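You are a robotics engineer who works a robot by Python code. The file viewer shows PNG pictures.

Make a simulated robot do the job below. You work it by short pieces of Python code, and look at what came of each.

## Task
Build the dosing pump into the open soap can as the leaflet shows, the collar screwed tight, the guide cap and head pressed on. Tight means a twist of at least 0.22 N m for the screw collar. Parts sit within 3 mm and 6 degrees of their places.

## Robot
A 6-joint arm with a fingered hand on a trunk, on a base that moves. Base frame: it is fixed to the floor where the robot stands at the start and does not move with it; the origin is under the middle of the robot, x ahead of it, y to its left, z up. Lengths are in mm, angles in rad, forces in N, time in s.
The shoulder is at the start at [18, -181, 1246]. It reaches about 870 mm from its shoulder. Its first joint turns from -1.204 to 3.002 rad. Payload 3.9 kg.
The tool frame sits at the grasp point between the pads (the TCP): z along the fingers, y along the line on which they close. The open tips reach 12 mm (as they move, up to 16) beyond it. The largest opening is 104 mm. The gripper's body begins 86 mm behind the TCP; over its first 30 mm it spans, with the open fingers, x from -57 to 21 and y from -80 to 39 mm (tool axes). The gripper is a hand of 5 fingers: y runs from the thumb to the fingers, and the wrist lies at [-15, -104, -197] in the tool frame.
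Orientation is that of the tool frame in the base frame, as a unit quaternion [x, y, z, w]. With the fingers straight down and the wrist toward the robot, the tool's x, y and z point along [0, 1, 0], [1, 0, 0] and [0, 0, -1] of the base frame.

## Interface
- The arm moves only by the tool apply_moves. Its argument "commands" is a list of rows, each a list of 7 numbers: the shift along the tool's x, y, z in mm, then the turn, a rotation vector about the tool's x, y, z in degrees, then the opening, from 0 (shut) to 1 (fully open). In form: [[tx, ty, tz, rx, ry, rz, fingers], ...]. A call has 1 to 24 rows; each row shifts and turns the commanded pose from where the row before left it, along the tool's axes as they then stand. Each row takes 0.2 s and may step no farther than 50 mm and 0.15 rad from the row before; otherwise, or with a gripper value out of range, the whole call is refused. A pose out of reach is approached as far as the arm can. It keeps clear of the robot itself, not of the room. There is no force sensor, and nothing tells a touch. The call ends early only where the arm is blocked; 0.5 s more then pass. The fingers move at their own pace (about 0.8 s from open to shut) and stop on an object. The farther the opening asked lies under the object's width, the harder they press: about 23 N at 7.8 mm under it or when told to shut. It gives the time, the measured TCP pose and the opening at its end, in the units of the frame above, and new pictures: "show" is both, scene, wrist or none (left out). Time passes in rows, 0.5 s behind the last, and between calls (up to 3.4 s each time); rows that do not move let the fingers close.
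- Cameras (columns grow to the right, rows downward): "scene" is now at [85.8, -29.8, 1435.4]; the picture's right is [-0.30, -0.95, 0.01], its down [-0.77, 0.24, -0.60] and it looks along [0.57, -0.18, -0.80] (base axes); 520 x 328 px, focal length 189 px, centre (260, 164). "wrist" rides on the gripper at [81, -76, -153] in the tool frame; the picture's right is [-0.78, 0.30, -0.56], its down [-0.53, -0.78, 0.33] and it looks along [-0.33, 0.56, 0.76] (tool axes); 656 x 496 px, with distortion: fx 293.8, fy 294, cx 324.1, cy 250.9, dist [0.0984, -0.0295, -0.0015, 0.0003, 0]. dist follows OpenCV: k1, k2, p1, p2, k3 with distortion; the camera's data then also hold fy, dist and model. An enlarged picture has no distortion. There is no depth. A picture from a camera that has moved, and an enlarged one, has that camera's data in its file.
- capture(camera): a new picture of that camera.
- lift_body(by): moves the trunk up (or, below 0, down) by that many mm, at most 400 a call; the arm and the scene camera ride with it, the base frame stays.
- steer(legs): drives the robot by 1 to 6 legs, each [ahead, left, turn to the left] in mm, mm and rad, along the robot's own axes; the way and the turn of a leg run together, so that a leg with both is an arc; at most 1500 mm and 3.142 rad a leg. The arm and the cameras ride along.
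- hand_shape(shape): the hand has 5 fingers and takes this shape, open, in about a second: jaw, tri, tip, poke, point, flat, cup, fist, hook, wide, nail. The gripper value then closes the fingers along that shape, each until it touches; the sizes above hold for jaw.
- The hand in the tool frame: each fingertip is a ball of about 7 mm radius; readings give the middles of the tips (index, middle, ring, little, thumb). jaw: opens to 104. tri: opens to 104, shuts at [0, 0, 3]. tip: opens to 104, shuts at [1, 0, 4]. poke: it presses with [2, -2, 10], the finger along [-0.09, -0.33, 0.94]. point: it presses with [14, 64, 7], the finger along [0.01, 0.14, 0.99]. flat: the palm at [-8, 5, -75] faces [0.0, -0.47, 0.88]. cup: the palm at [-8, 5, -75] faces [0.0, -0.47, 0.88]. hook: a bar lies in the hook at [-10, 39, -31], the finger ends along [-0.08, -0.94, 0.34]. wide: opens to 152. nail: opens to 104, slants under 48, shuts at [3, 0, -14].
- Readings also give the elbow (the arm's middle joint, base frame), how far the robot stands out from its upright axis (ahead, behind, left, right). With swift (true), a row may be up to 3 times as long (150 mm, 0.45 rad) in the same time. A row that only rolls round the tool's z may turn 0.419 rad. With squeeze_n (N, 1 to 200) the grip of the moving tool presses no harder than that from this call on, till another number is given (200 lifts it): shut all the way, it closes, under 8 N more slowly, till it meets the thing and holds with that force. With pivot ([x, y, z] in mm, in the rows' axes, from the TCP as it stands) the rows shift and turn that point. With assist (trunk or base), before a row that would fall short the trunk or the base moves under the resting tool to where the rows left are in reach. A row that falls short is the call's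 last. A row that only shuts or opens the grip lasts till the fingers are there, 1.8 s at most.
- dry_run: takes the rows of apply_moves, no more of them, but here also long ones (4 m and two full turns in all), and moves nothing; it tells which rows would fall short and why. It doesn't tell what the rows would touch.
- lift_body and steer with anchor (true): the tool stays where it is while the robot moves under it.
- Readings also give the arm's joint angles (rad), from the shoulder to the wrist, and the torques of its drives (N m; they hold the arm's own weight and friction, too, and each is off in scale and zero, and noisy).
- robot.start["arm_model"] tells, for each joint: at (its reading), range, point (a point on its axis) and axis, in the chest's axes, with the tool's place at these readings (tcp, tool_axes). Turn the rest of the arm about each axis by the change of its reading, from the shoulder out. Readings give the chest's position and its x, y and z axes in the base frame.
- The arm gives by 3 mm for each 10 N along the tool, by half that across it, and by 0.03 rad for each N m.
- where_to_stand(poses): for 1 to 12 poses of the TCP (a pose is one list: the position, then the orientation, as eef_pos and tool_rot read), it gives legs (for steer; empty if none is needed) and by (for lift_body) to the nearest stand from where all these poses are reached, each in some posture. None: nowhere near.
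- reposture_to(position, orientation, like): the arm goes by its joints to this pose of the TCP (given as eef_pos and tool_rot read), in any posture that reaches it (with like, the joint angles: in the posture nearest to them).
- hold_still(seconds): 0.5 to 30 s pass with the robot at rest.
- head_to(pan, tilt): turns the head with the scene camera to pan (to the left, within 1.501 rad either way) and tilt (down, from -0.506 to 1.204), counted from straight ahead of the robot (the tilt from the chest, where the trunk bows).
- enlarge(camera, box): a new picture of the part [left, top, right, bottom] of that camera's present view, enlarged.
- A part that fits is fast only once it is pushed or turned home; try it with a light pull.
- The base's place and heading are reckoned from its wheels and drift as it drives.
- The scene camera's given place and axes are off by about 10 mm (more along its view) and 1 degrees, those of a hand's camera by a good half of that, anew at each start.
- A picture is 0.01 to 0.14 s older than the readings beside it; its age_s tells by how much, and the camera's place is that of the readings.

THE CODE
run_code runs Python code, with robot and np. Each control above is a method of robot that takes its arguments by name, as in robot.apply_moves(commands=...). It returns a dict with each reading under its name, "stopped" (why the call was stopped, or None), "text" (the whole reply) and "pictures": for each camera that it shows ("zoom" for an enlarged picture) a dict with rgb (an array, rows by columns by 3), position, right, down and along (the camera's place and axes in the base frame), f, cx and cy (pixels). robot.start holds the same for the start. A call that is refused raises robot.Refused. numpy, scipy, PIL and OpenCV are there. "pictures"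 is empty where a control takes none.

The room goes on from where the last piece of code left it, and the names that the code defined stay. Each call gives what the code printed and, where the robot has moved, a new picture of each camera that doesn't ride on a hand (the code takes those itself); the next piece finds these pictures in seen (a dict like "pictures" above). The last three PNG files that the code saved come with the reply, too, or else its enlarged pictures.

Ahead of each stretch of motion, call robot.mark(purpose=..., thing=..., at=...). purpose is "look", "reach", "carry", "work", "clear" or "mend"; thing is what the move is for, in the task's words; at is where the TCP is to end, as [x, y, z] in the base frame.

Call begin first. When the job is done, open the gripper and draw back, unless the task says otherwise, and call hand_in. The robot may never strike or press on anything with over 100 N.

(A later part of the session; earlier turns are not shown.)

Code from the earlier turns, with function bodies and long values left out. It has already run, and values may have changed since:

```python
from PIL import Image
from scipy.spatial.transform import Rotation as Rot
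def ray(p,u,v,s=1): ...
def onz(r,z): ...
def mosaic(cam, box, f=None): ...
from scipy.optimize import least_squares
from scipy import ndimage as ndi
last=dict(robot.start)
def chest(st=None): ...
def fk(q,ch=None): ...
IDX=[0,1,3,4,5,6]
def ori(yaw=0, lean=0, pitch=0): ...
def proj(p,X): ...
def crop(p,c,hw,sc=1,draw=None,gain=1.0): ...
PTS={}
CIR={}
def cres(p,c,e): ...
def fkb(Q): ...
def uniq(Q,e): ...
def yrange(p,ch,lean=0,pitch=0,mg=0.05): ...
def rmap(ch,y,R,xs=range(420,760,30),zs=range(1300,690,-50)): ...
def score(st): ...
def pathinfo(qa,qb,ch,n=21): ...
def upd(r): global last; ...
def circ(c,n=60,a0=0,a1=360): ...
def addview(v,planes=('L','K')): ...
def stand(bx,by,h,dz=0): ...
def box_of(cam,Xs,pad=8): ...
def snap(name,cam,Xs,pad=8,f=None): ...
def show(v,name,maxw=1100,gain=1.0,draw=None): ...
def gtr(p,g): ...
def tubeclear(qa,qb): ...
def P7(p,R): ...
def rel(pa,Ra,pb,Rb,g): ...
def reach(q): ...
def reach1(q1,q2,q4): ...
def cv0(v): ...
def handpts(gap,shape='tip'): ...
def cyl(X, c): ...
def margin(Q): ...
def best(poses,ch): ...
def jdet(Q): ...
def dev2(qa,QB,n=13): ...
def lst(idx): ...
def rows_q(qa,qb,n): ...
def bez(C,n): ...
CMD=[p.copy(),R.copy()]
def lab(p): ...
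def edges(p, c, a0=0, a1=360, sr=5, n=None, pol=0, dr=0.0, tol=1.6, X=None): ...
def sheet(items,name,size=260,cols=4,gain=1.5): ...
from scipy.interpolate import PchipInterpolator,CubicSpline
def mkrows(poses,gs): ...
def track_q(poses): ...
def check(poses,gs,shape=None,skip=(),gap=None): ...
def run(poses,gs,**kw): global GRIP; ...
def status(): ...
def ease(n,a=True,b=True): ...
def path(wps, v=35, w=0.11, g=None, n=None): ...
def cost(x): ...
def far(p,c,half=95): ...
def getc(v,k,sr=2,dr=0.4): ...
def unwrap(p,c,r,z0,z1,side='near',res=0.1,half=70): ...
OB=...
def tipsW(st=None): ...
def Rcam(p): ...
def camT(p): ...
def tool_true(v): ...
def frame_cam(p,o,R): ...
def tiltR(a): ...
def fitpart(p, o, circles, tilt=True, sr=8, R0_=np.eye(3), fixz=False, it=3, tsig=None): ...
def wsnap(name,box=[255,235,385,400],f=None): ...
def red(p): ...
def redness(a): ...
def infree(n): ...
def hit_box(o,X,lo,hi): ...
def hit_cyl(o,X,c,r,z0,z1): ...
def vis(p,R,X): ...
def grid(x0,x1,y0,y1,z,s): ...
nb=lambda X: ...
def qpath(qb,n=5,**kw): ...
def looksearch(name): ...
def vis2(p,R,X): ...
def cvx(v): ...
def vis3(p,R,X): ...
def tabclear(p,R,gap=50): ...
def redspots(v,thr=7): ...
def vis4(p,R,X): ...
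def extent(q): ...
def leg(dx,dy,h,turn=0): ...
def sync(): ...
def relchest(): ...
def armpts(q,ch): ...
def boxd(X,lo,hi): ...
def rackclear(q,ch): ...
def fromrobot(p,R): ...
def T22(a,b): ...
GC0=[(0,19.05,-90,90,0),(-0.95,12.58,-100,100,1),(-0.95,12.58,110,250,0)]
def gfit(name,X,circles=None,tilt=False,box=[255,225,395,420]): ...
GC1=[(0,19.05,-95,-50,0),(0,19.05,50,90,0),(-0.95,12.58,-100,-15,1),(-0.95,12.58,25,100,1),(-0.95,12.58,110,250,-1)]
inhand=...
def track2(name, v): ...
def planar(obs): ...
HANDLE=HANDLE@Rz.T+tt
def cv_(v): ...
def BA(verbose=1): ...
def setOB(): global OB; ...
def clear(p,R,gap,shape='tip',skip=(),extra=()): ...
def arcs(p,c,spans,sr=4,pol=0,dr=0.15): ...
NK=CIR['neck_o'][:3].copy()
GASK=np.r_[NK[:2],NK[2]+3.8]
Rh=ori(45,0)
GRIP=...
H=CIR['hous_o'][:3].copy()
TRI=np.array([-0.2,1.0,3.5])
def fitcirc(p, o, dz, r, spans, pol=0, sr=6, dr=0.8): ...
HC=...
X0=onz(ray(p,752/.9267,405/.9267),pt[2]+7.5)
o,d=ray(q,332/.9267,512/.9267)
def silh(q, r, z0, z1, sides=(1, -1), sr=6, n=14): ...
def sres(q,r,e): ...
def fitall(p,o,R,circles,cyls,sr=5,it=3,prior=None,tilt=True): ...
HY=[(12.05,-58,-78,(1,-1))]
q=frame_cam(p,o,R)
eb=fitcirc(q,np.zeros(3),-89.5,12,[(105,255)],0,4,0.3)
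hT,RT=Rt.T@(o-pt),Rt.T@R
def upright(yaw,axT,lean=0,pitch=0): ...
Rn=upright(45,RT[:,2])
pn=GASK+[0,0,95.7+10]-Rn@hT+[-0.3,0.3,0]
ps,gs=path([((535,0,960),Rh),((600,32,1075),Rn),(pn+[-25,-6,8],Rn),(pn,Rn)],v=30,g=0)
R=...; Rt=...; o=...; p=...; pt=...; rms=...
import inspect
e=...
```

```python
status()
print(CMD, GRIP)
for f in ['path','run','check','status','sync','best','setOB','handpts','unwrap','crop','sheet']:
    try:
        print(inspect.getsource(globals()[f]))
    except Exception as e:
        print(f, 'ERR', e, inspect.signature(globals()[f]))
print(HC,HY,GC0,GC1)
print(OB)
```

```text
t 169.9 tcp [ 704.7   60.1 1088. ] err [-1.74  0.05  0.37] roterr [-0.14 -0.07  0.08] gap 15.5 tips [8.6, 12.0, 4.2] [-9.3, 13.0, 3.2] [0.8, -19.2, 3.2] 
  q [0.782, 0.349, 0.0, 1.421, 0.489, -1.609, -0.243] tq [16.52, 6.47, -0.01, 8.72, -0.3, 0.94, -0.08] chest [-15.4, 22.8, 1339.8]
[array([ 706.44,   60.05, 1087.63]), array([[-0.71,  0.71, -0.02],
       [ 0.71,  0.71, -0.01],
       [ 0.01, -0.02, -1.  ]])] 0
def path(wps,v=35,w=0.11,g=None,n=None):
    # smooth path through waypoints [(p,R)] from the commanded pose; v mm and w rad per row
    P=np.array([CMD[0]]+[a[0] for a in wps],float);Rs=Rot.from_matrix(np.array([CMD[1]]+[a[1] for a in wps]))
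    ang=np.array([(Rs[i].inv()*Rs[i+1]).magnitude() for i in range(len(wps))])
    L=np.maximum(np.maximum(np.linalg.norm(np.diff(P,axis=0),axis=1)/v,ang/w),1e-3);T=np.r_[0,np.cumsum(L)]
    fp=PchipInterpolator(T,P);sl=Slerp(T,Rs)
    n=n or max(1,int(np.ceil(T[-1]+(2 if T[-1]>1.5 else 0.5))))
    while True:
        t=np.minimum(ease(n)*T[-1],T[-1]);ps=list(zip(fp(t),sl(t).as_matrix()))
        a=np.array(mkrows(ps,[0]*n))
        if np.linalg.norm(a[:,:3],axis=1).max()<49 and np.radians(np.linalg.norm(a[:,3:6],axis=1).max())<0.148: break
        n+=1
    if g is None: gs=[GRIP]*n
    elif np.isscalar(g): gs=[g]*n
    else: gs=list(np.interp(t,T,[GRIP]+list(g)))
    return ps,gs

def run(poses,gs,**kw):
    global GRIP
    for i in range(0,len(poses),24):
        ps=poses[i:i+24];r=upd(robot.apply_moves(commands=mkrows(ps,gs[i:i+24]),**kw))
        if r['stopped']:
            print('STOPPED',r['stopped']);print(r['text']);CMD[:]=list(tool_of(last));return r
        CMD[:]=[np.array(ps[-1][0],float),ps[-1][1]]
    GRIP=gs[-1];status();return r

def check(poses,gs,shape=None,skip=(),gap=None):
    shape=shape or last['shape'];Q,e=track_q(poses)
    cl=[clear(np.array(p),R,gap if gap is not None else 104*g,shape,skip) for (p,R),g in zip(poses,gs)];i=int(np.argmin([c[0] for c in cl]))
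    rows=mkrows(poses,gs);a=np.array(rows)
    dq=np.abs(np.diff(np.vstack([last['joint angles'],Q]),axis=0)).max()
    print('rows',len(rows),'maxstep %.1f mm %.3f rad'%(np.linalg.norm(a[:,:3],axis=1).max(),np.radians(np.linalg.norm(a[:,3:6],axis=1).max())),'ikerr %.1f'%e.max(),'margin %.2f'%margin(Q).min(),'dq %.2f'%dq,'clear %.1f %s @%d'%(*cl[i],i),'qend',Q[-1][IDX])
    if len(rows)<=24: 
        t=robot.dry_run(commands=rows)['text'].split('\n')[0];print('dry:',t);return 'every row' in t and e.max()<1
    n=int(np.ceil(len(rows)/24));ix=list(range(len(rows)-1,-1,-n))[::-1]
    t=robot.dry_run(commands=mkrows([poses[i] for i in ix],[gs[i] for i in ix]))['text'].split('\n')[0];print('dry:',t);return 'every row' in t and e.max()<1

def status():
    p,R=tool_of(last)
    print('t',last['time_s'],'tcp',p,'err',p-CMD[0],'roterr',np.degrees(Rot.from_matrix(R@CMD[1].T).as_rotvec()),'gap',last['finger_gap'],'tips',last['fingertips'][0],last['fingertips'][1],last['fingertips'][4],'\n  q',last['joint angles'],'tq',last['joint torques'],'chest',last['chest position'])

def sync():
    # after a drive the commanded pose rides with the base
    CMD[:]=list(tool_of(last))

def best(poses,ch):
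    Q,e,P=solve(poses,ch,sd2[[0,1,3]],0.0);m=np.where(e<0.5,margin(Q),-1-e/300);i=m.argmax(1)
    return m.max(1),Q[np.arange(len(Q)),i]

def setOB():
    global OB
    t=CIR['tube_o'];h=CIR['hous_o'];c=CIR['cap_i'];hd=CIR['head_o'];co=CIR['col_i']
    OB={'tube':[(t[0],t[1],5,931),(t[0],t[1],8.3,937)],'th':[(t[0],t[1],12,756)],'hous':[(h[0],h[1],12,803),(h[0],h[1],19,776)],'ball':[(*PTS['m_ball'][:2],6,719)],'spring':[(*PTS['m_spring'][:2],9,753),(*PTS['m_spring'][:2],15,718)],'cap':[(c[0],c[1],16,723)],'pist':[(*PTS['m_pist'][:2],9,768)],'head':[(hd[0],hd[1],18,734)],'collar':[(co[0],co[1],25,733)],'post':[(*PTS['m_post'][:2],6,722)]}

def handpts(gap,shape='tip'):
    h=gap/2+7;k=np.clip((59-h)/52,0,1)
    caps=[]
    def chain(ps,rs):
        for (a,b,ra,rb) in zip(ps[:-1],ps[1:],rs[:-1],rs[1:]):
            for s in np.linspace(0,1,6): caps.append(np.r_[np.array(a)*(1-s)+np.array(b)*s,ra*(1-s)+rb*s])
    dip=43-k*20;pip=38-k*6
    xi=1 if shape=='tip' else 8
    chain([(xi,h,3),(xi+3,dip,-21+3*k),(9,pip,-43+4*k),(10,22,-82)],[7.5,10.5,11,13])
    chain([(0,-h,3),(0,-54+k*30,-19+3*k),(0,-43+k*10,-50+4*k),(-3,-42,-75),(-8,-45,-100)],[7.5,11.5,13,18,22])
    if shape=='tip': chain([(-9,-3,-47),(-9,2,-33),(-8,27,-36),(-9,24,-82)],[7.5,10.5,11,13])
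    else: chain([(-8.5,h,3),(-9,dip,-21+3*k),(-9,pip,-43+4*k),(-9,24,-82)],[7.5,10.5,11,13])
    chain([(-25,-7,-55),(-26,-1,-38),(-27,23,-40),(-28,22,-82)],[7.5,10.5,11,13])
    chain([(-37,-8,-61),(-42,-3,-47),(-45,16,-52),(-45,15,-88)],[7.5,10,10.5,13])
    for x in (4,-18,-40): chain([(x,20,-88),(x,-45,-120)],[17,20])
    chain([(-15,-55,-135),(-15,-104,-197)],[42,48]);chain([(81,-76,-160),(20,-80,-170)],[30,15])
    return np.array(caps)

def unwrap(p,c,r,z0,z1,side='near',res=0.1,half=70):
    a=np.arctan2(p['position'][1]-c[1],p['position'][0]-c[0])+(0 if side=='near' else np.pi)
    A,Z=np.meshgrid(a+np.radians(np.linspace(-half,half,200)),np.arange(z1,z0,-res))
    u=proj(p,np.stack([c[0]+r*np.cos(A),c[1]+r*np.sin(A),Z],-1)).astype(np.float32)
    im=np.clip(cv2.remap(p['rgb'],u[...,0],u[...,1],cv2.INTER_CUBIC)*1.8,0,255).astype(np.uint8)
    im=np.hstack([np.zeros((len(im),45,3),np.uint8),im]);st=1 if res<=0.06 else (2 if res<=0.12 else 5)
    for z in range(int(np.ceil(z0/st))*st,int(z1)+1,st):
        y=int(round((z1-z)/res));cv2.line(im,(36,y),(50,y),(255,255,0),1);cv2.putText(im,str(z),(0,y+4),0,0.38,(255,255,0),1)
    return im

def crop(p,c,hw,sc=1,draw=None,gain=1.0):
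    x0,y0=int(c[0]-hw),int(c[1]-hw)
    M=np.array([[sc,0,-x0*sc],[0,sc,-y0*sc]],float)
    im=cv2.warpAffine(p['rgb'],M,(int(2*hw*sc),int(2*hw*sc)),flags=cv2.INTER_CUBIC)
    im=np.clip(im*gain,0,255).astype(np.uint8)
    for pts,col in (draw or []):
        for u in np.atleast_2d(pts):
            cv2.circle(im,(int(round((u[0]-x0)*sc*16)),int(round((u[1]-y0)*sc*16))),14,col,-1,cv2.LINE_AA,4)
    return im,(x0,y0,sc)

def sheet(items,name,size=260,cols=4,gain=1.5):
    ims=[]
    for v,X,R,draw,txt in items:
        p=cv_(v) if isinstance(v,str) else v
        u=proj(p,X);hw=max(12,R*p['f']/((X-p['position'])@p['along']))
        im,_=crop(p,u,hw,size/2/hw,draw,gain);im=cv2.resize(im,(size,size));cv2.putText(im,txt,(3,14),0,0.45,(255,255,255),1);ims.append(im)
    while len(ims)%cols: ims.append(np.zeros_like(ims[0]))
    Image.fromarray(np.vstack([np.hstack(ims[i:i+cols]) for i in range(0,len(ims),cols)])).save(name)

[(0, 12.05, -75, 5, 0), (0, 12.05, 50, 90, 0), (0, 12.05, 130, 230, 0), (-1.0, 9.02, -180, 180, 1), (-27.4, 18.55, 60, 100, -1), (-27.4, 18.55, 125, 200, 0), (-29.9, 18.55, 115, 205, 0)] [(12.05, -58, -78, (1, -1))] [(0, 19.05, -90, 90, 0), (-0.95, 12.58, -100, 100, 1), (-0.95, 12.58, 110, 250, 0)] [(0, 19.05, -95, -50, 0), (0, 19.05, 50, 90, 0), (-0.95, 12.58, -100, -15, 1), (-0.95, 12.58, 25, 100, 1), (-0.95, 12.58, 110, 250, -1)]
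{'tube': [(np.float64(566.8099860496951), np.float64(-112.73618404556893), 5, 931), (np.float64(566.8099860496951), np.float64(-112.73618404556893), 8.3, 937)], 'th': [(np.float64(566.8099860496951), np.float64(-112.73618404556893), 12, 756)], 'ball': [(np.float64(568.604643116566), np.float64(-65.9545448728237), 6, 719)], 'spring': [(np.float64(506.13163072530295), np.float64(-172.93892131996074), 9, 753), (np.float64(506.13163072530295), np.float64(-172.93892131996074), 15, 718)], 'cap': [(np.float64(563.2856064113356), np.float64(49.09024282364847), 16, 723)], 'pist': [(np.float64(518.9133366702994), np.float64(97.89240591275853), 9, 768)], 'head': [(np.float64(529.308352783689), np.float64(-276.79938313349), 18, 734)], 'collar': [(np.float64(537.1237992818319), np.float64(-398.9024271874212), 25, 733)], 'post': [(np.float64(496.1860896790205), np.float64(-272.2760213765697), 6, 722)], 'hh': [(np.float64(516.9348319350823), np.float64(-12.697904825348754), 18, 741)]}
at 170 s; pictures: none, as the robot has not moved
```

```python
p=cv_('w38')
o,R,e,rms=fitpart(p,GASK,GC1,tilt=False,sr=5,fixz=True);print(o,rms,len(e))
pt,Rt=tool_true('w38');X=pt+Rt@hT
oh,Rh,eh,rms=fitall(p,X,np.eye(3),HC,HY);print(oh,Rh[:,2],rms, oh+Rh@[0,0,-95.7])
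show('w38','a.png',gain=1.3,draw=[(e,(0,255,0)),(eh,(255,0,255))])
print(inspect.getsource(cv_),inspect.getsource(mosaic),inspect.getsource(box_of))
```

```text
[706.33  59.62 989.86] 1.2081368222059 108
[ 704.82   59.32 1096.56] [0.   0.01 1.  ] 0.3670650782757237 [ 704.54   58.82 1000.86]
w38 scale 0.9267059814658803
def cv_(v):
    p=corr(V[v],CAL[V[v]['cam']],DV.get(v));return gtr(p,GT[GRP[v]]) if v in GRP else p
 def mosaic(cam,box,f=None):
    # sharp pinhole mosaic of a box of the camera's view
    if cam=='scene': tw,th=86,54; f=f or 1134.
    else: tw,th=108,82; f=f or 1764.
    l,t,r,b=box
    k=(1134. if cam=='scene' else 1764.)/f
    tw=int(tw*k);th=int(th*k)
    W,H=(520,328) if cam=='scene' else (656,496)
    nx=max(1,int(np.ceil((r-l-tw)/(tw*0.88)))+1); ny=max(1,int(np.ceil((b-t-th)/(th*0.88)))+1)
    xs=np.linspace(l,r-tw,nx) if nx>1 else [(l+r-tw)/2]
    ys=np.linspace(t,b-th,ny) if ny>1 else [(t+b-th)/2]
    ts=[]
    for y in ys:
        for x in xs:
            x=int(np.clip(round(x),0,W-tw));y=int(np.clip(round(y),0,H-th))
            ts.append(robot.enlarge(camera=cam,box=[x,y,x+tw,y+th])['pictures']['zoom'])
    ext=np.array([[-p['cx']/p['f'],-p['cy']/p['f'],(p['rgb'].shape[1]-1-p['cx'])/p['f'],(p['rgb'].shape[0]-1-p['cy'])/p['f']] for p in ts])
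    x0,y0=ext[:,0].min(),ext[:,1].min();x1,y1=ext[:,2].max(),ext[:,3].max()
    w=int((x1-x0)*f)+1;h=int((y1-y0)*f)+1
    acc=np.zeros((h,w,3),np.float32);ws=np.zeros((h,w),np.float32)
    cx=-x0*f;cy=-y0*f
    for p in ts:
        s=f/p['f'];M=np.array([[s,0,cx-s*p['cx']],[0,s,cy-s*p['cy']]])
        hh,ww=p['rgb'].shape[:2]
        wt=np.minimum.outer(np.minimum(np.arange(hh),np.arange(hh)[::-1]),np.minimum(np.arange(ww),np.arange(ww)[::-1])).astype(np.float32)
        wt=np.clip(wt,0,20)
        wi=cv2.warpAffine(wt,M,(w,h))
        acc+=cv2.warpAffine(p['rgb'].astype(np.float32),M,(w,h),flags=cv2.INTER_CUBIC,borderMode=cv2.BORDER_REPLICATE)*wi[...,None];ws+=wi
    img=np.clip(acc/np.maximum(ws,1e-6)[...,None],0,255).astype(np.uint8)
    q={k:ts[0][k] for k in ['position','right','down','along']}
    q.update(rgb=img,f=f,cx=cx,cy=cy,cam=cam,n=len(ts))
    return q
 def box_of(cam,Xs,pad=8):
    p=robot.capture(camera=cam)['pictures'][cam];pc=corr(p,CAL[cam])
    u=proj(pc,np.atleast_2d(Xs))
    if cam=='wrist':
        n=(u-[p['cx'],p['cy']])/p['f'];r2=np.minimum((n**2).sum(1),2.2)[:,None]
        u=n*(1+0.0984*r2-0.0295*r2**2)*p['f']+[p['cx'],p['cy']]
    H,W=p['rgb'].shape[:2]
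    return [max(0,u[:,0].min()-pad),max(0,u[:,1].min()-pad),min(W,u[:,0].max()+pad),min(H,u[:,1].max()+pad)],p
at 170 s; pictures: a.png
```

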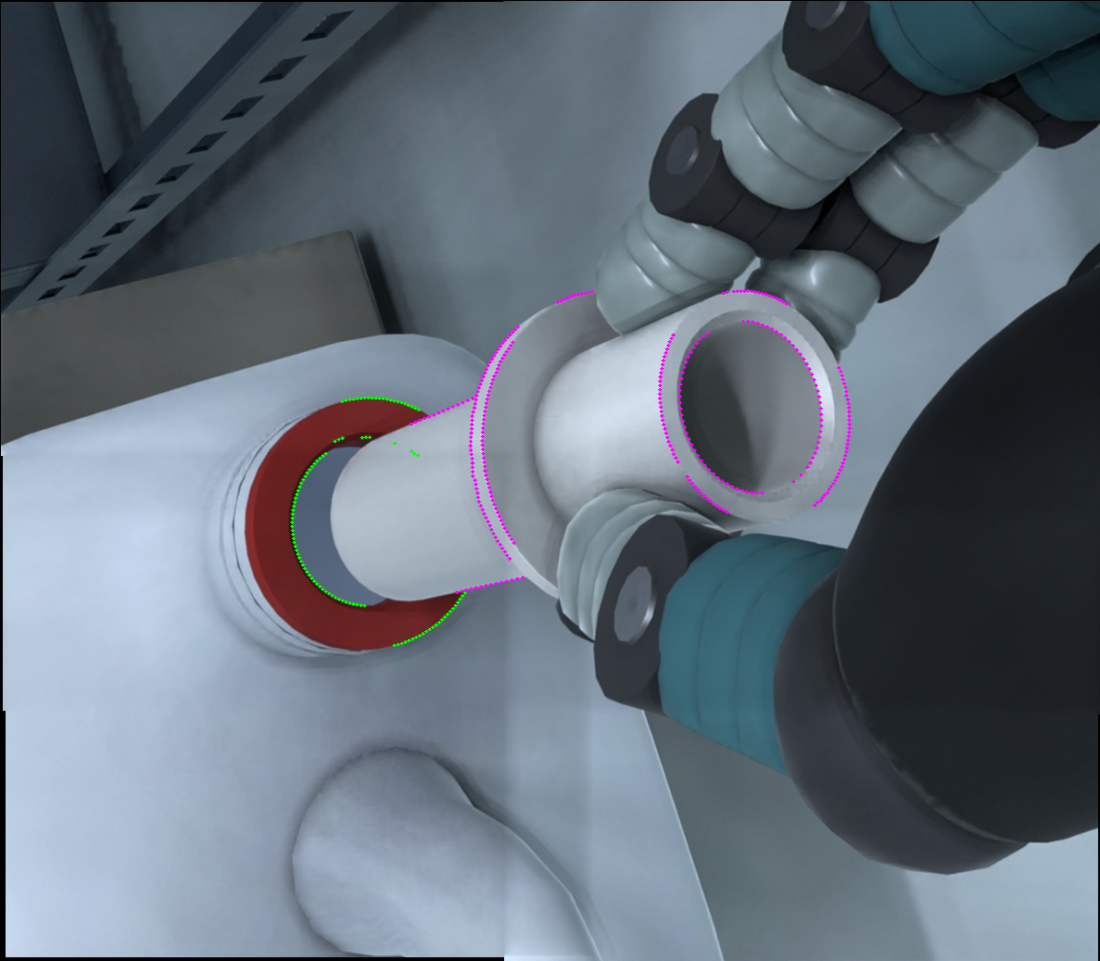

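```python
GC2=[(0,19.05,-100,-55,0),(0,19.05,55,100,0),(0,19.05,120,240,0),(-0.95,12.58,110,250,-1)]
o,R,e,rms=fitpart(p,GASK,GC2,tilt=False,sr=4,fixz=True);print(o,rms,len(e))
o2,R,e2,rms=fitpart(p,GASK,GC2[:2]+GC2[3:],tilt=False,sr=4,fixz=True);print(o2,rms,len(e2))
im,_=crop(p,proj(p,GASK),190,2.5,[(e,(0,255,0)),(proj(p,circ(np.r_[GASK,19.05])),(255,255,0)),(proj(p,circ(np.r_[GASK-[0,0,.95],12.58])),(255,255,0))],1.5);Image.fromarray(im).save('a.png')
```

```text
[706.42  59.59 989.86] 0.530498819280137 156
[706.33  59.61 989.86] 0.3393343111310728 102
at 170 s; pictures: a.png
```

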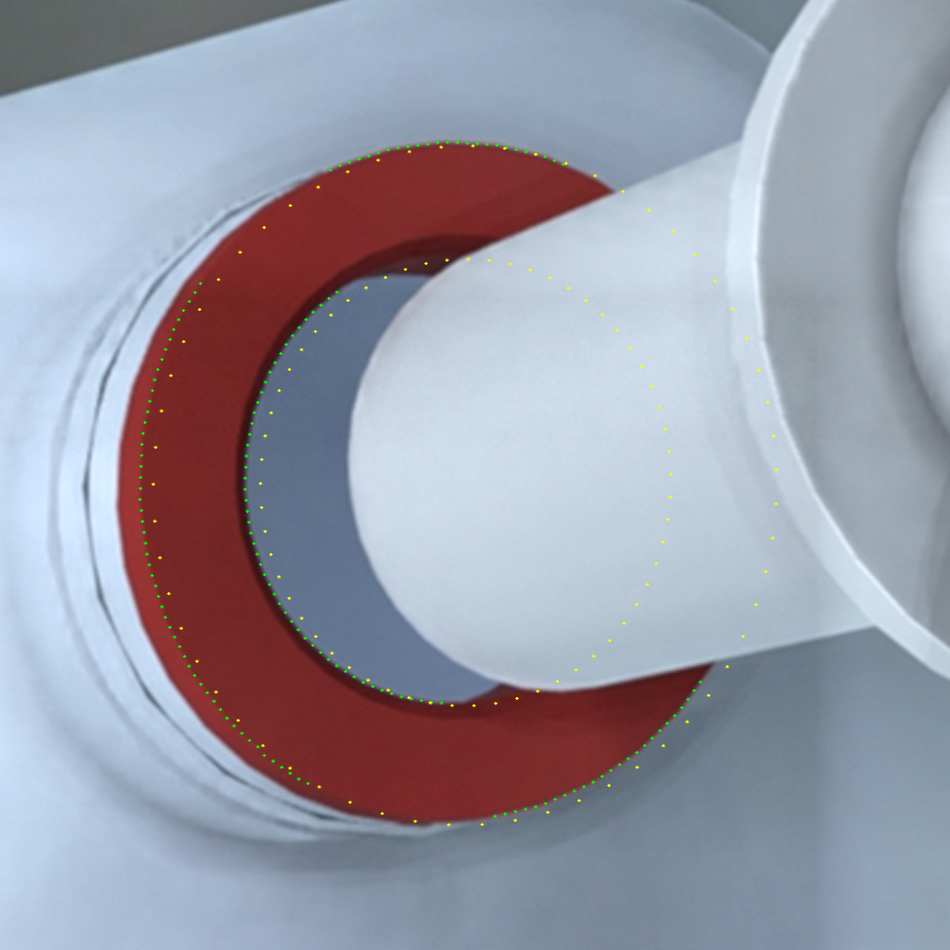

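```python
Rn=CMD[1].copy()
p1=CMD[0]+[2.0,0.6,-7];p2=CMD[0]+[2.0,0.7,-42]
robot.mark(purpose='carry',thing='housing',at=[706.8,60.3,1012])
ps,gs=path([(p1,Rn),(p2,Rn)],v=9)
if check(ps,gs,gap=22): run(ps,gs)
p=wsnap('w39',[205,225,405,420])
pt,Rt=tool_true('w39');X=pt+Rt@hT
oh,Rh,eh,rms=fitall(p,X,np.eye(3),HC,[]);print(oh,Rh[:,2],rms,Rt.T@(oh-pt))
o,R,e,rms=fitpart(p,GASK,[(0,19.05,110,250,0)],tilt=False,sr=6,fixz=True);print(o,rms,len(e))
show('w39','a.png',gain=1.3,draw=[(e,(0,255,0)),(eh,(255,0,255))])
```

```text
rows 7 maxstep 8.2 mm 0.000 rad ikerr 0.0 margin 0.42 dq 0.03 clear 58.3 handle @6 qend [ 0.73  0.34  1.35  0.49 -1.5  -0.28]
dry: every row is in reach
t 172.3 tcp [ 706.5   61.6 1046.5] err [-1.94  0.85  0.87] roterr [-0.14 -0.07  0.08] gap 14.5 tips [8.6, 12.0, 4.2] [-9.2, 13.2, 3.7] [-0.1, -18.4, 3.7] 
  q [0.73, 0.34, 0.0, 1.372, 0.483, -1.513, -0.272] tq [16.1, 6.41, -0.18, 8.86, -0.27, 0.87, -0.08] chest [-15.5, 22.7, 1339.8]
[ 709.83   59.47 1054.76] [0.03 0.01 1.  ] 0.41203455144463524 [-1.25  0.8  -7.52]
[706.48  58.83 989.86] 0.7577226776914215 89
w39 scale 0.9259259259259259
at 172 s; pictures: scene, a.png
```

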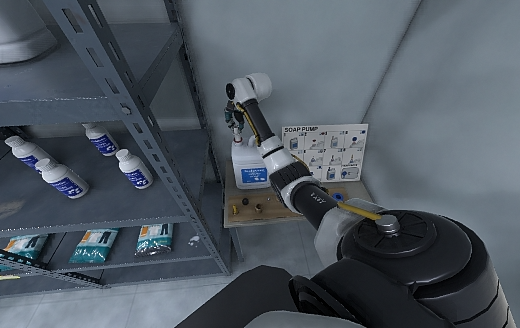

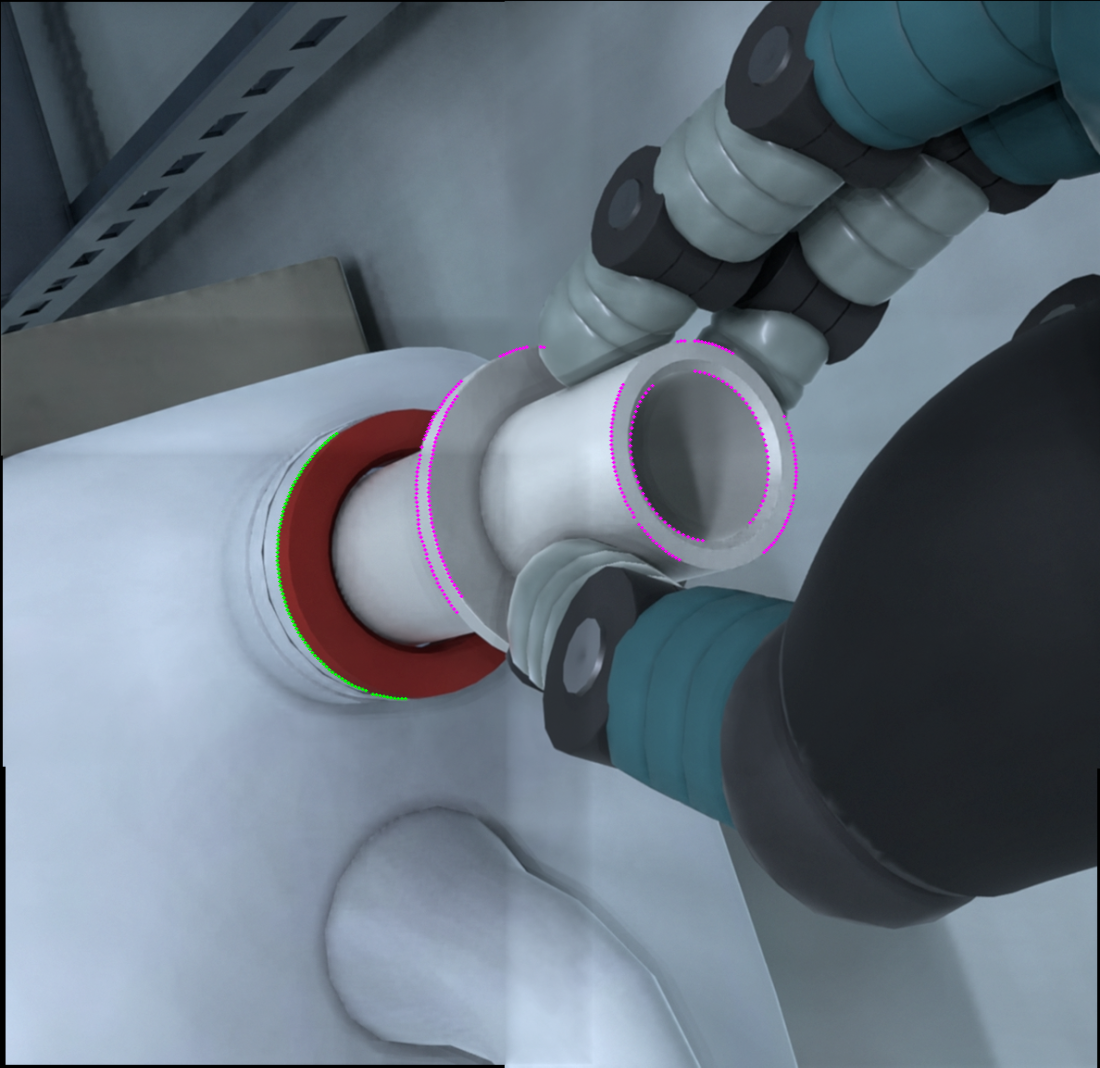

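```python
p1=CMD[0]+[-1.0,-0.2,-17];p2=CMD[0]+[-1.8,-0.3,-35]
ps,gs=path([(p1,Rn),(p2,Rn)],v=8)
if check(ps,gs,gap=22): run(ps,gs)
p=wsnap('w40',[205,225,405,420])
pt,Rt=tool_true('w40');X=pt+Rt@hT
oh,Rh,eh,rms=fitall(p,X,np.eye(3),HC,[]);print(oh,Rh[:,2],rms,Rt.T@(oh-pt),pt)
show('w40','a.png',gain=1.3,draw=[(eh,(255,0,255))])
snap('s40','scene',[NK+[0,0,50],NK-[0,0,35]],12);show('s40','b.png',gain=1.4)
```

```text
rows 7 maxstep 6.8 mm 0.000 rad ikerr 0.0 margin 0.51 dq 0.03 clear 37.6 handle @6 qend [ 0.69  0.34  1.31  0.49 -1.42 -0.3 ]
dry: every row is in reach
t 174.0 tcp [ 704.8   59.5 1011.4] err [-1.84 -0.95  0.77] roterr [-0.14 -0.07  0.08] gap 15.6 tips [8.6, 12.0, 4.2] [-9.2, 13.2, 3.7] [0.2, -17.8, 2.5] 
  q [0.682, 0.332, 0.0, 1.335, 0.482, -1.435, -0.295] tq [15.92, 6.32, -0.11, 8.75, -0.37, 1.1, -0.13] chest [-15.6, 22.7, 1339.8]
[ 708.29   58.61 1019.36] [0.04 0.   1.  ] 0.480207685065223 [-1.37  0.33 -8.03] [ 706.92   59.27 1011.35]
w40 scale 0.9259259259259259
s40 scale 1
at 174 s; pictures: scene, a.png, b.png
```

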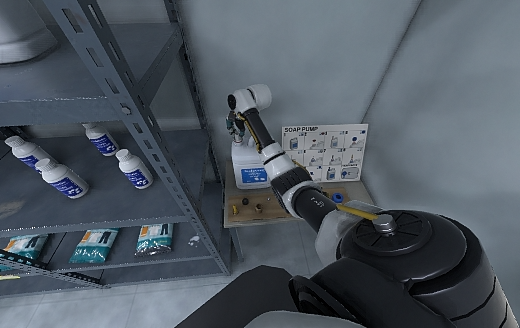

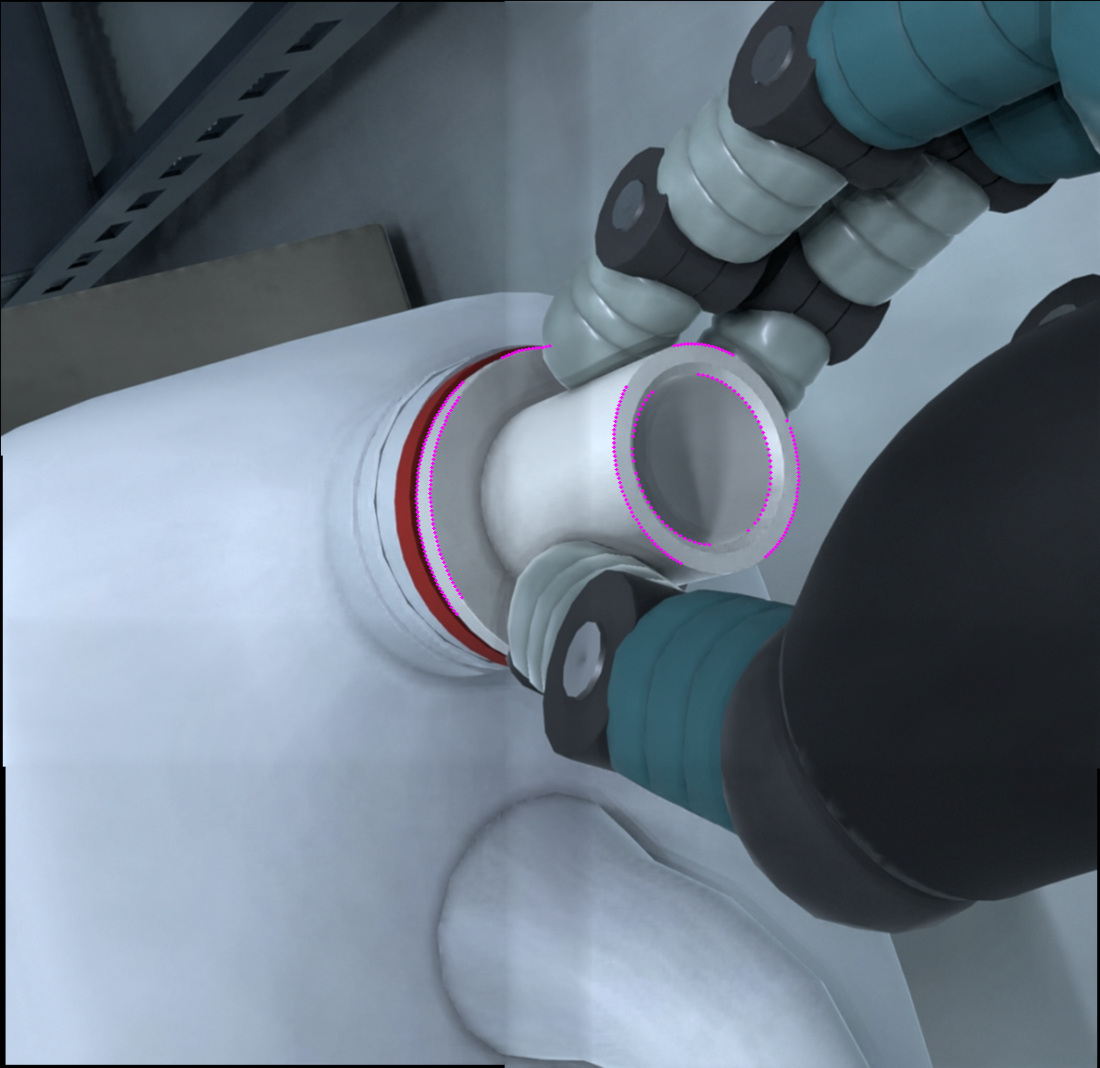

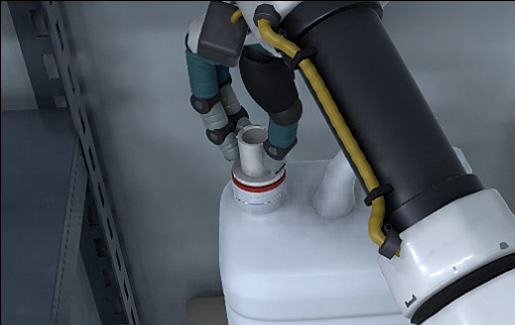

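```python
OB['hous']=[(NK[0],NK[1],12.1,1020),(NK[0],NK[1],19.1,993)]
co=CIR['col_i'];print(co,[k for k in CIR],TRI)
ch=chest(last)
for yaw in (-70,-60,-50,-40,-30,-20,-10,0):
    R=ori(yaw);m,Q=best([(np.r_[co[:2],z],R) for z in (722,780,830)],ch);print(yaw,m,Q[0][IDX])
for yaw in range(-50,111,10):
    R=ori(yaw);m,Q=best([(np.r_[NK[:2],z],R) for z in (985,1050)],ch);print(yaw,m,Q[0][IDX],clear(np.r_[NK[:2],988],R,48,'tri',skip=('hous',)),clear(np.r_[NK[:2],988],R,60,'tri',skip=('hous',)))
print(HANDLE)
```

```text
[ 537.22 -398.87  732.29   12.28] ['gask_i', 'gask_o', 'hous_o', 'cap_i', 'cap_o', 'col_i', 'tube_o', 'head_o', 'neck_o', 'neck_i'] [-0.2  1.   3.5]
-70 [0.46 0.71 0.58] [-0.07  0.62  0.91 -0.02 -0.96  1.78]
-60 [0.51 0.72 0.53] [-0.14  0.64  0.96 -0.02 -0.86  1.68]
-50 [0.54 0.68 0.48] [-0.2   0.66  0.99 -0.   -0.73  1.58]
-40 [0.45 0.6  0.42] [-0.25  0.68  1.    0.02 -0.6   1.45]
-30 [0.32 0.45 0.38] [-0.29  0.7   1.    0.08 -0.47  1.29]
-20 [0.2  0.3  0.28] [-0.31  0.72  1.    0.22 -0.35  1.04]
-10 [0.13 0.17 0.1 ] [-0.32  0.75  1.    0.5  -0.28  0.66]
0 [ 0.11  0.08 -0.07] [-0.31  0.8   1.01  0.97 -0.26  0.11]
-50 [0.33 0.32] [ 0.85  0.03  0.83 -0.62 -1.55  1.37] (np.float64(5.61948348736405), 'rack') (np.float64(5.61948348736405), 'rack')
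-40 [0.34 0.34] [ 0.78  0.04  0.96 -0.57 -1.5   1.19] (np.float64(5.003199320201816), 'rack') (np.float64(5.003199320201816), 'rack')
-30 [0.36 0.36] [ 0.72  0.06  1.07 -0.51 -1.45  1.01] (np.float64(7.756599842476504), 'rack') (np.float64(7.756599842476504), 'rack')
-20 [0.36 0.39] [ 0.68  0.08  1.16 -0.41 -1.4   0.83] (np.float64(13.796024372606666), 'rack') (np.float64(13.796024372606666), 'rack')
-10 [0.36 0.42] [ 0.65  0.11  1.24 -0.3  -1.37  0.66] (np.float64(19.5), 'can') (np.float64(19.5), 'can')
0 [0.38 0.46] [ 0.62  0.15  1.29 -0.17 -1.34  0.48] (np.float64(19.5), 'can') (np.float64(19.5), 'can')
10 [0.4  0.49] [ 0.61  0.19  1.33 -0.03 -1.32  0.31] (np.float64(19.5), 'can') (np.float64(19.5), 'can')
20 [0.44 0.53] [ 0.6   0.23  1.35  0.12 -1.31  0.13] (np.float64(19.5), 'can') (np.float64(19.5), 'can')
30 [0.49 0.53] [ 0.61  0.28  1.34  0.27 -1.31 -0.04] (np.float64(19.5), 'can') (np.float64(19.5), 'can')
40 [0.55 0.52] [ 0.63  0.31  1.32  0.42 -1.33 -0.23] (np.float64(19.5), 'can') (np.float64(19.5), 'can')
50 [0.61 0.5 ] [ 0.66  0.35  1.27  0.56 -1.35 -0.42] (np.float64(19.5), 'can') (np.float64(19.5), 'can')
60 [0.61 0.47] [ 0.71  0.37  1.19  0.67 -1.39 -0.61] (np.float64(15.767880916929926), 'handle') (np.float64(13.486566119511668), 'handle')
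70 [0.56 0.43] [ 0.78  0.38  1.08  0.76 -1.44 -0.82] (np.float64(11.517576056875122), 'handle') (np.float64(8.142158292111077), 'handle')
80 [0.48 0.37] [ 0.87  0.38  0.93  0.82 -1.5  -1.03] (np.float64(8.60423405169185), 'handle') (np.float64(4.276631716446783), 'handle')
90 [0.25 0.32] [ 1.    0.37  0.7   0.82 -1.54 -1.27] (np.float64(7.551951177815074), 'handle') (np.float64(2.820300957311499), 'handle')
100 [-1.03  0.14] [ 1.23  0.35  0.29  0.76 -1.53 -1.58] (np.float64(8.597823105906372), 'handle') (np.float64(4.2678719712217905), 'handle')
110 [-1.07 -1.06] [ 1.25  0.34  0.26  0.73 -1.59 -1.72] (np.float64(11.5061116605333), 'handle') (np.float64(8.127334031005244), 'handle')
[[707.15   4.43 954.3 ]
 [707.13   1.43 979.3 ]
 [707.08  -6.57 990.3 ]
 [707.   -18.57 994.3 ]
 [706.7  -66.57 993.3 ]
 [706.61 -81.57 979.3 ]
 [706.59 -83.57 949.3 ]]
at 174 s; pictures: none, as the robot has not moved
```

```python
P0=CMD[0].copy()
robot.mark(purpose='clear',thing='housing',at=list(P0+[0,0,45]))
run([(P0,Rn)]*2,[0.25,0.42])
ps,gs=path([(P0+[0,0,42],Rn)],v=22,g=[0.5])
if check(ps,gs,skip=('hous',)): run(ps,gs)
p=wsnap('w41',[195,225,395,410]);show('w41','a.png',gain=1.3,draw=[(proj(p,circ(np.r_[NK[:2],1019.8,12.05])),(255,0,255)),(proj(p,circ(np.r_[NK[:2],992.4,18.55])),(255,0,255))])
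oh,Rh,eh,rms=fitall(p,np.r_[NK[:2],1019.8],np.eye(3),[(0,12.05,-90,90,0),(0,12.05,130,230,0),(-1.0,9.02,-180,180,1),(-27.4,18.55,60,120,-1),(-27.4,18.55,240,300,-1),(-27.4,18.55,125,235,0),(-29.9,18.55,115,245,0)],[]);print(oh,Rh[:,2],rms)
Rc=ori(-40)
ps,gs=path([(np.array([670,-60,1060.]),ori(25)),(np.array([590,-260,985.]),ori(-15)),(np.array([540,-392,850.]),ori(-38)),(np.r_[co[:2],785],Rc)],v=45,w=0.12,g=[0.55,0.62,0.68,0.68])
print(check(ps,gs))
```

```text
t 176.0 tcp [ 704.8   59.4 1011.7] err [-1.84 -1.05  1.07] roterr [-0.14 -0.07  0.08] gap 42.5 tips [9.0, 27.6, 4.5] [-8.6, 28.8, 4.5] [0.0, -29.9, 3.1] 
  q [0.682, 0.332, 0.0, 1.335, 0.482, -1.435, -0.293] tq [16.14, 5.95, -0.25, 8.86, -0.32, 1.03, -0.12] chest [-15.6, 22.7, 1339.8]
rows 4 maxstep 14.0 mm 0.000 rad ikerr 0.0 margin 0.49 dq 0.03 clear 37.9 handle @0 qend [ 0.74  0.35  1.37  0.5  -1.52 -0.27]
dry: every row is in reach
t 177.3 tcp [ 705.1   59.7 1054.6] err [-1.54 -0.75  1.97] roterr [-0.14 -0.07  0.08] gap 50.2 tips [8.9, 32.2, 4.0] [-7.6, 33.1, 3.9] [0.0, -33.5, 2.4] 
  q [0.737, 0.344, 0.0, 1.386, 0.485, -1.532, -0.265] tq [16.35, 5.55, -0.2, 8.37, -0.33, 1.0, -0.15] chest [-15.6, 22.8, 1339.8]
w41 scale 0.9259259259259259
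[ 708.87   58.69 1016.07] [ 0.04 -0.    1.  ] 1.4003713714350865
rows 18 maxstep 46.5 mm 0.111 rad ikerr 104.5 margin -0.21 dq 0.71 clear 25.0 hous @0 qend [-0.48  0.86  1.33  0.15 -0.76  1.59]
dry: would fall short: row 8, 9, 10, 11, 12, 13 (row 8: the arm can't take that pose from this posture; short by 31.0 mm and 0.087 rad; another posture of the arm reaches the last pose; with assist the robot looks for a place from which the rows are in reach)
False
at 177 s; pictures: scene, a.png
```

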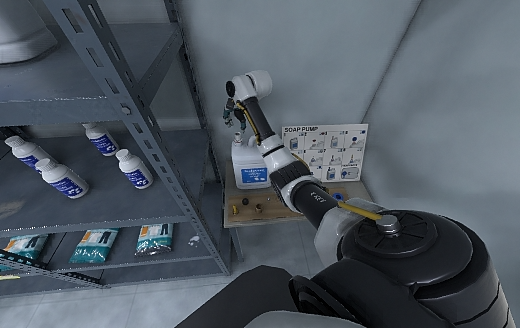

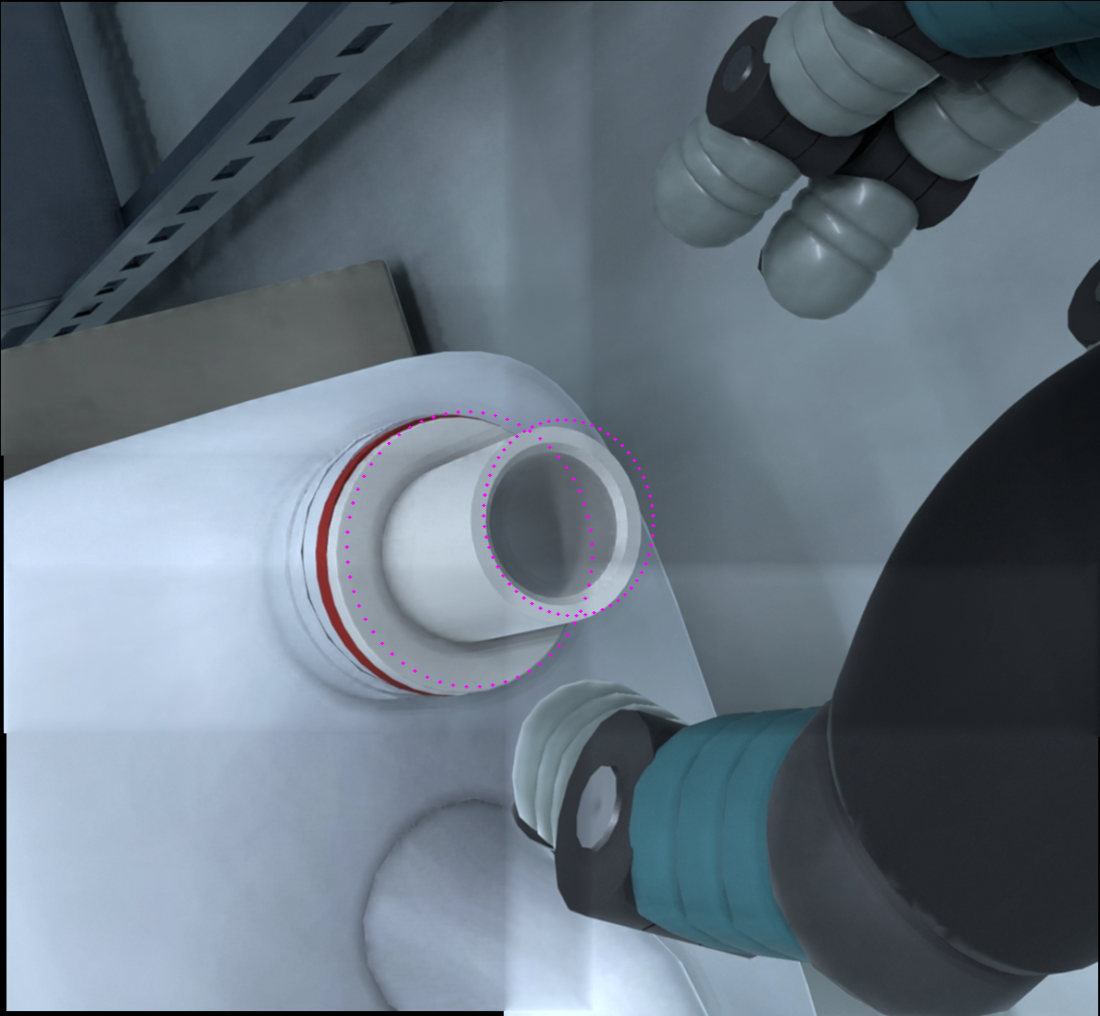

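```python
HS=[(0,12.05,-90,90,0),(0,12.05,130,230,0),(-1.0,9.02,-180,180,1),(-27.4,18.55,60,120,-1),(-27.4,18.55,240,300,-1),(-27.4,18.55,125,235,0),(-29.9,18.55,115,245,0)]
oh,Rh,eh,rms=fitall(p,np.r_[NK[:2]+[-1.3,-0.4],1019.0],np.eye(3),HS,[],sr=6);print(oh,Rh[:,2],rms)
oh,Rh,eh,rms=fitall(p,oh,np.eye(3),HS,[],sr=3,tilt=False);print(oh,Rh[:,2],rms)
im,_=crop(p,proj(p,oh-[0,0,15]),220,2.2,[(eh,(255,0,255))],1.4);Image.fromarray(im).save('a.png')
```

```text
[ 705.74   58.83 1018.69] [0. 0. 1.] 0.4238645677242757
[ 705.73   58.83 1018.7 ] [0. 0. 1.] 0.42053516418543946
at 177 s; pictures: a.png
```

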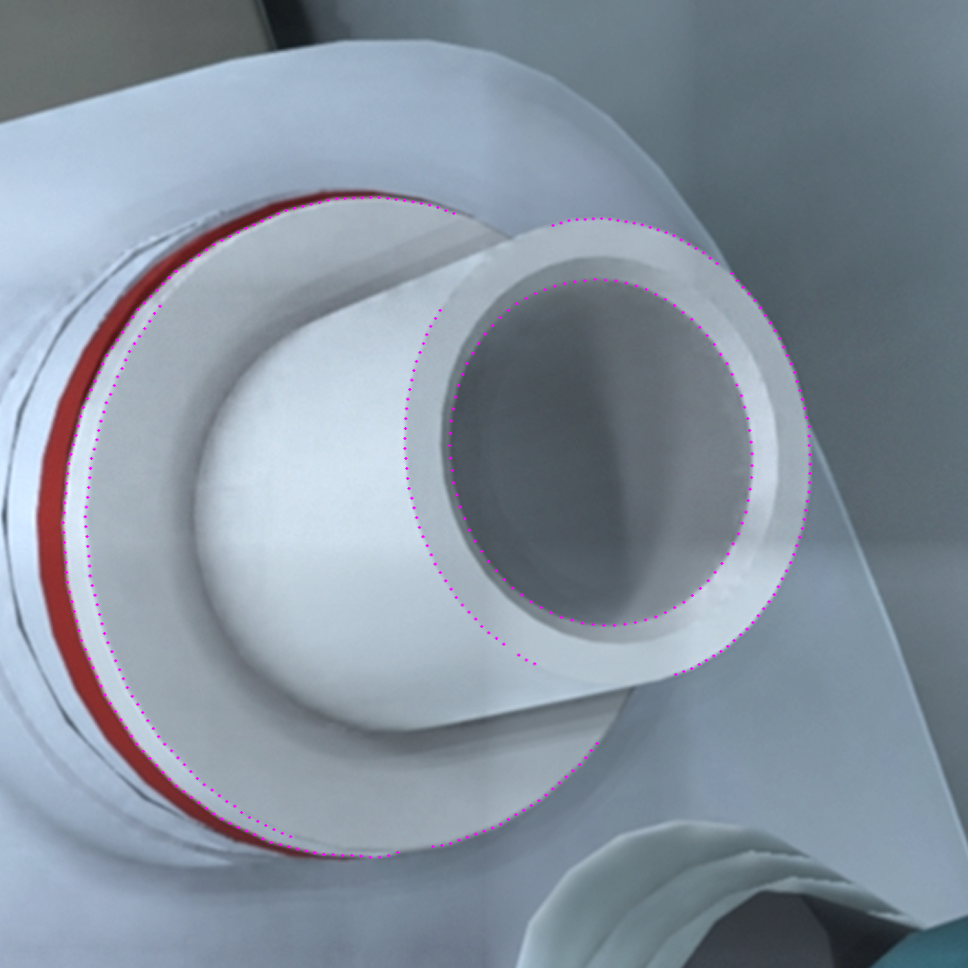

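```python
HT=np.array([706.3,58.95,1019.2])
def jplan(goal,gap=60,shape='tri',skip=(),extra=None,need=18,nv=2,iters=500,seed=0,q_a=None,verbose=True,mneed=0.16):
    # joint-space path with via points; cost: length + lack of clearance / joint margin
    rng=np.random.default_rng(seed);ch=chest(last);qa=np.array(last['joint angles']) if q_a is None else q_a
    m,Q=best([goal],ch);qb=Q[0];S=np.linspace(0,1,15);T=np.linspace(0,1,nv+2)
    def curve(D):
        K=np.array([qa+(qb-qa)*t for t in T]);K[1:-1][:,IDX]+=D;return CubicSpline(T,K,bc_type='natural')
    def cost(D,vb=False):
        Qs=curve(D)(S);F=[fk(q,ch) for q in Qs];P=np.array([f[0] for f in F]);Rs=Rot.from_matrix([f[1] for f in F])
        ln=np.linalg.norm(np.diff(P,axis=0),axis=1).sum();an=(Rs[:-1].inv()*Rs[1:]).magnitude().sum()
        cl=np.array([clear(f[0],f[1],gap,shape,skip)[0] for f in F[1:-1]]);mg=margin(Qs[1:-1])
        ex=extra(F) if extra else 0
        c=ln+200*an+20*np.maximum(need-cl,0).sum()+3000*np.maximum(mneed-mg,0).sum()+ex+60*np.abs(np.diff(Qs,axis=0)).sum()
        if vb: print('len %.0f ang %.0f clear %.1f margin %.2f extra %.1f'%(ln,np.degrees(an),cl.min(),mg.min(),ex),'elbow ymin %.0f'%min(f[2][3][1] for f in F))
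        return c
    D=np.zeros((nv,6));c=cost(D);sg=0.12
    for it in range(iters):
        D2=D+rng.normal(size=D.shape)*sg*(rng.random(D.shape)<0.5);c2=cost(D2)
        if c2<c: D,c=D2,c2;sg=min(sg*1.3,0.2)
        else: sg=max(sg*0.97,0.01)
    if verbose: cost(D,True)
    w=[fk(q,ch)[:2] for q in curve(D)(np.linspace(0,1,9)[1:-1])]
    return w+[goal]
from scipy.interpolate import CubicSpline
import time;t0=time.time()
w=jplan((np.r_[co[:2],790],Rc),gap=66,need=25,iters=400);print(time.time()-t0)
for a,b in w: print(a,np.degrees(np.arctan2(b[1,1],b[0,1])).round(),b[:,2])
ps,gs=path(w,v=46,w=0.13,g=list(np.linspace(0.5,0.68,8)));print(check(ps,gs))
```

```text
len 597 ang 86 clear 25.3 margin 0.54 extra 0.0 elbow ymin -366
15.987207412719727
[ 714.45  -30.36 1030.65] 22.0 [-0.04  0.03 -1.  ]
[ 715.66 -103.99 1012.31] 4.0 [-0.    0.08 -1.  ]
[ 708.21 -161.53  980.72] -10.0 [ 0.03  0.1  -0.99]
[ 687.7  -214.42  927.42] -21.0 [ 0.03  0.08 -1.  ]
[ 652.97 -267.81  869.5 ] -30.0 [ 0.02  0.05 -1.  ]
[ 612.57 -318.34  827.04] -35.0 [ 0.01  0.02 -1.  ]
[ 574.05 -362.13  803.03] -38.0 [ 0.  0. -1.]
[ 537.22 -398.87  790.  ] -40.0 [ 0.  0. -1.]
rows 18 maxstep 45.7 mm 0.127 rad ikerr 0.0 margin 0.50 dq 0.15 clear 17.7 hous @1 qend [-0.5   0.88  1.35  0.16 -0.76  1.61]
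dry: every row is in reach
True
at 177 s; pictures: scene
```

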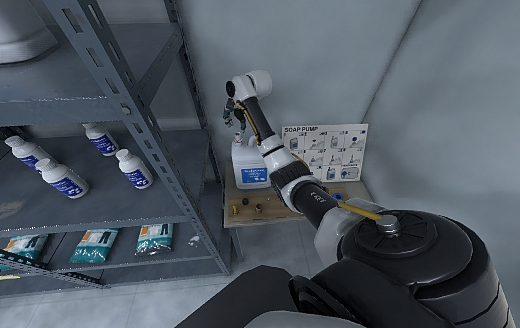

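```python
print({k:np.round(v,0).tolist() for k,v in PTS.items()})
```

```text
{'L0': [695.0, -160.0, 775.0], 'L3': [783.0, -264.0, 934.0], 'L5': [776.0, -364.0, 927.0], 'L6': [686.0, -509.0, 782.0], 'L8': [740.0, -262.0, 858.0], 'L9': [742.0, -161.0, 856.0], 'L10': [691.0, -266.0, 775.0], 'L12': [685.0, -534.0, 781.0], 'L13': [686.0, -480.0, 780.0], 'L15': [788.0, -162.0, 936.0], 'L16': [679.0, -200.0, 750.0], 'L17': [736.0, -363.0, 858.0], 'L19': [673.0, -305.0, 745.0], 'L20': [763.0, -312.0, 902.0], 'L21': [688.0, -393.0, 777.0], 'L23': [779.0, -234.0, 925.0], 'L24': [779.0, -343.0, 931.0], 'L25': [691.0, -249.0, 774.0], 'L26': [679.0, -297.0, 757.0], 'L27': [691.0, -231.0, 774.0], 'L29': [790.0, -203.0, 941.0], 'L30': [687.0, -349.0, 772.0], 'L31': [688.0, -332.0, 773.0], 'L32': [736.0, -233.0, 849.0], 'L33': [768.0, -399.0, 915.0], 'L34': [772.0, -201.0, 911.0], 'L35': [772.0, -436.0, 925.0], 'L36': [669.0, -202.0, 734.0], 'L39': [721.0, -306.0, 830.0], 'L40': [680.0, -396.0, 763.0], 'L42': [773.0, -219.0, 913.0], 'L43': [681.0, -418.0, 766.0], 'L45': [732.0, -333.0, 849.0], 'L46': [755.0, -306.0, 887.0], 'L49': [732.0, -200.0, 841.0], 'L50': [719.0, -198.0, 819.0], 'L54': [706.0, -307.0, 807.0], 'L56': [654.0, -347.0, 716.0], 'L57': [663.0, -301.0, 728.0], 'L58': [713.0, -346.0, 816.0], 'L59': [663.0, -216.0, 724.0], 'L60': [663.0, -252.0, 727.0], 'L62': [652.0, -475.0, 720.0], 'L63': [668.0, -420.0, 744.0], 'L64': [760.0, -219.0, 891.0], 'L67': [698.0, -286.0, 788.0], 'L68': [660.0, -192.0, 717.0], 'L69': [658.0, -401.0, 726.0], 'L70': [752.0, -203.0, 877.0], 'L72': [749.0, -223.0, 872.0], 'L74': [654.0, -424.0, 721.0], 'L75': [762.0, -419.0, 907.0], 'L76': [666.0, -401.0, 740.0], 'L77': [742.0, -243.0, 862.0], 'L78': [753.0, -356.0, 887.0], 'L82': [741.0, -289.0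, 863.0], 'L83': [704.0, -215.0, 795.0], 'L84': [695.0, -356.0, 786.0], 'L87': [713.0, -215.0, 811.0], 'L88': [761.0, -198.0, 891.0], 'K0': [639.0, -24.0, 855.0], 'K1': [639.0, -22.0, 827.0], 'K2': [639.0, -21.0, 815.0], 'K3': [639.0, 22.0, 827.0], 'K4': [639.0, 18.0, 856.0], 'K5': [639.0, 12.0, 813.0], 'K6': [639.0, -35.0, 856.0], 'K7': [639.0, -9.0, 811.0], 'K8': [639.0, 1.0, 850.0], 'K9': [639.0, 38.0, 850.0], 'K10': [639.0, 38.0, 860.0], 'K11': [639.0, 29.0, 774.0], 'K12': [639.0, 2.0, 826.0], 'K13': [639.0, -44.0, 850.0], 'K14': [639.0, -15.0, 838.0], 'K15': [639.0, -8.0, 856.0], 'K16': [639.0, 10.0, 861.0], 'K17': [639.0, 26.0, 850.0], 'K18': [639.0, -2.0, 838.0], 'K19': [639.0, 24.0, 838.0], 'K20': [639.0, 0.0, 815.0], 'K21': [639.0, 28.0, 861.0], 'K22': [639.0, 12.0, 835.0], 'K23': [639.0, -20.0, 789.0], 'K24': [640.0, -60.0, 868.0], 'm_cap': [563.0, 49.0, 723.0], 'm_hous': [517.0, -13.0, 803.0], 'm_ball': [569.0, -66.0, 713.0], 'm_gask': [513.0, -72.0, 716.0], 'm_spring': [506.0, -173.0, 753.0], 'm_head': [526.0, -275.0, 740.0], 'm_post': [496.0, -272.0, 722.0], 'm_collar': [536.0, -397.0, 735.0], 'm_tube': [566.0, -113.0, 937.0], 'm_th': [567.0, -113.0, 756.0], 'm_b1': [606.0, 131.0, 708.0], 'm_b2': [604.0, -463.0, 708.0], 'm_b3': [472.0, -462.0, 708.0], 'm_l1': [801.0, -150.0, 967.0], 'm_l2': [657.0, -144.0, 701.0], 'm_l3': [642.0, -567.0, 701.0], 'm_neck': [706.0, 59.0, 987.0], 'm_pist': [519.0, 98.0, 767.0]}
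at 177 s; pictures: none, as the robot has not moved
```

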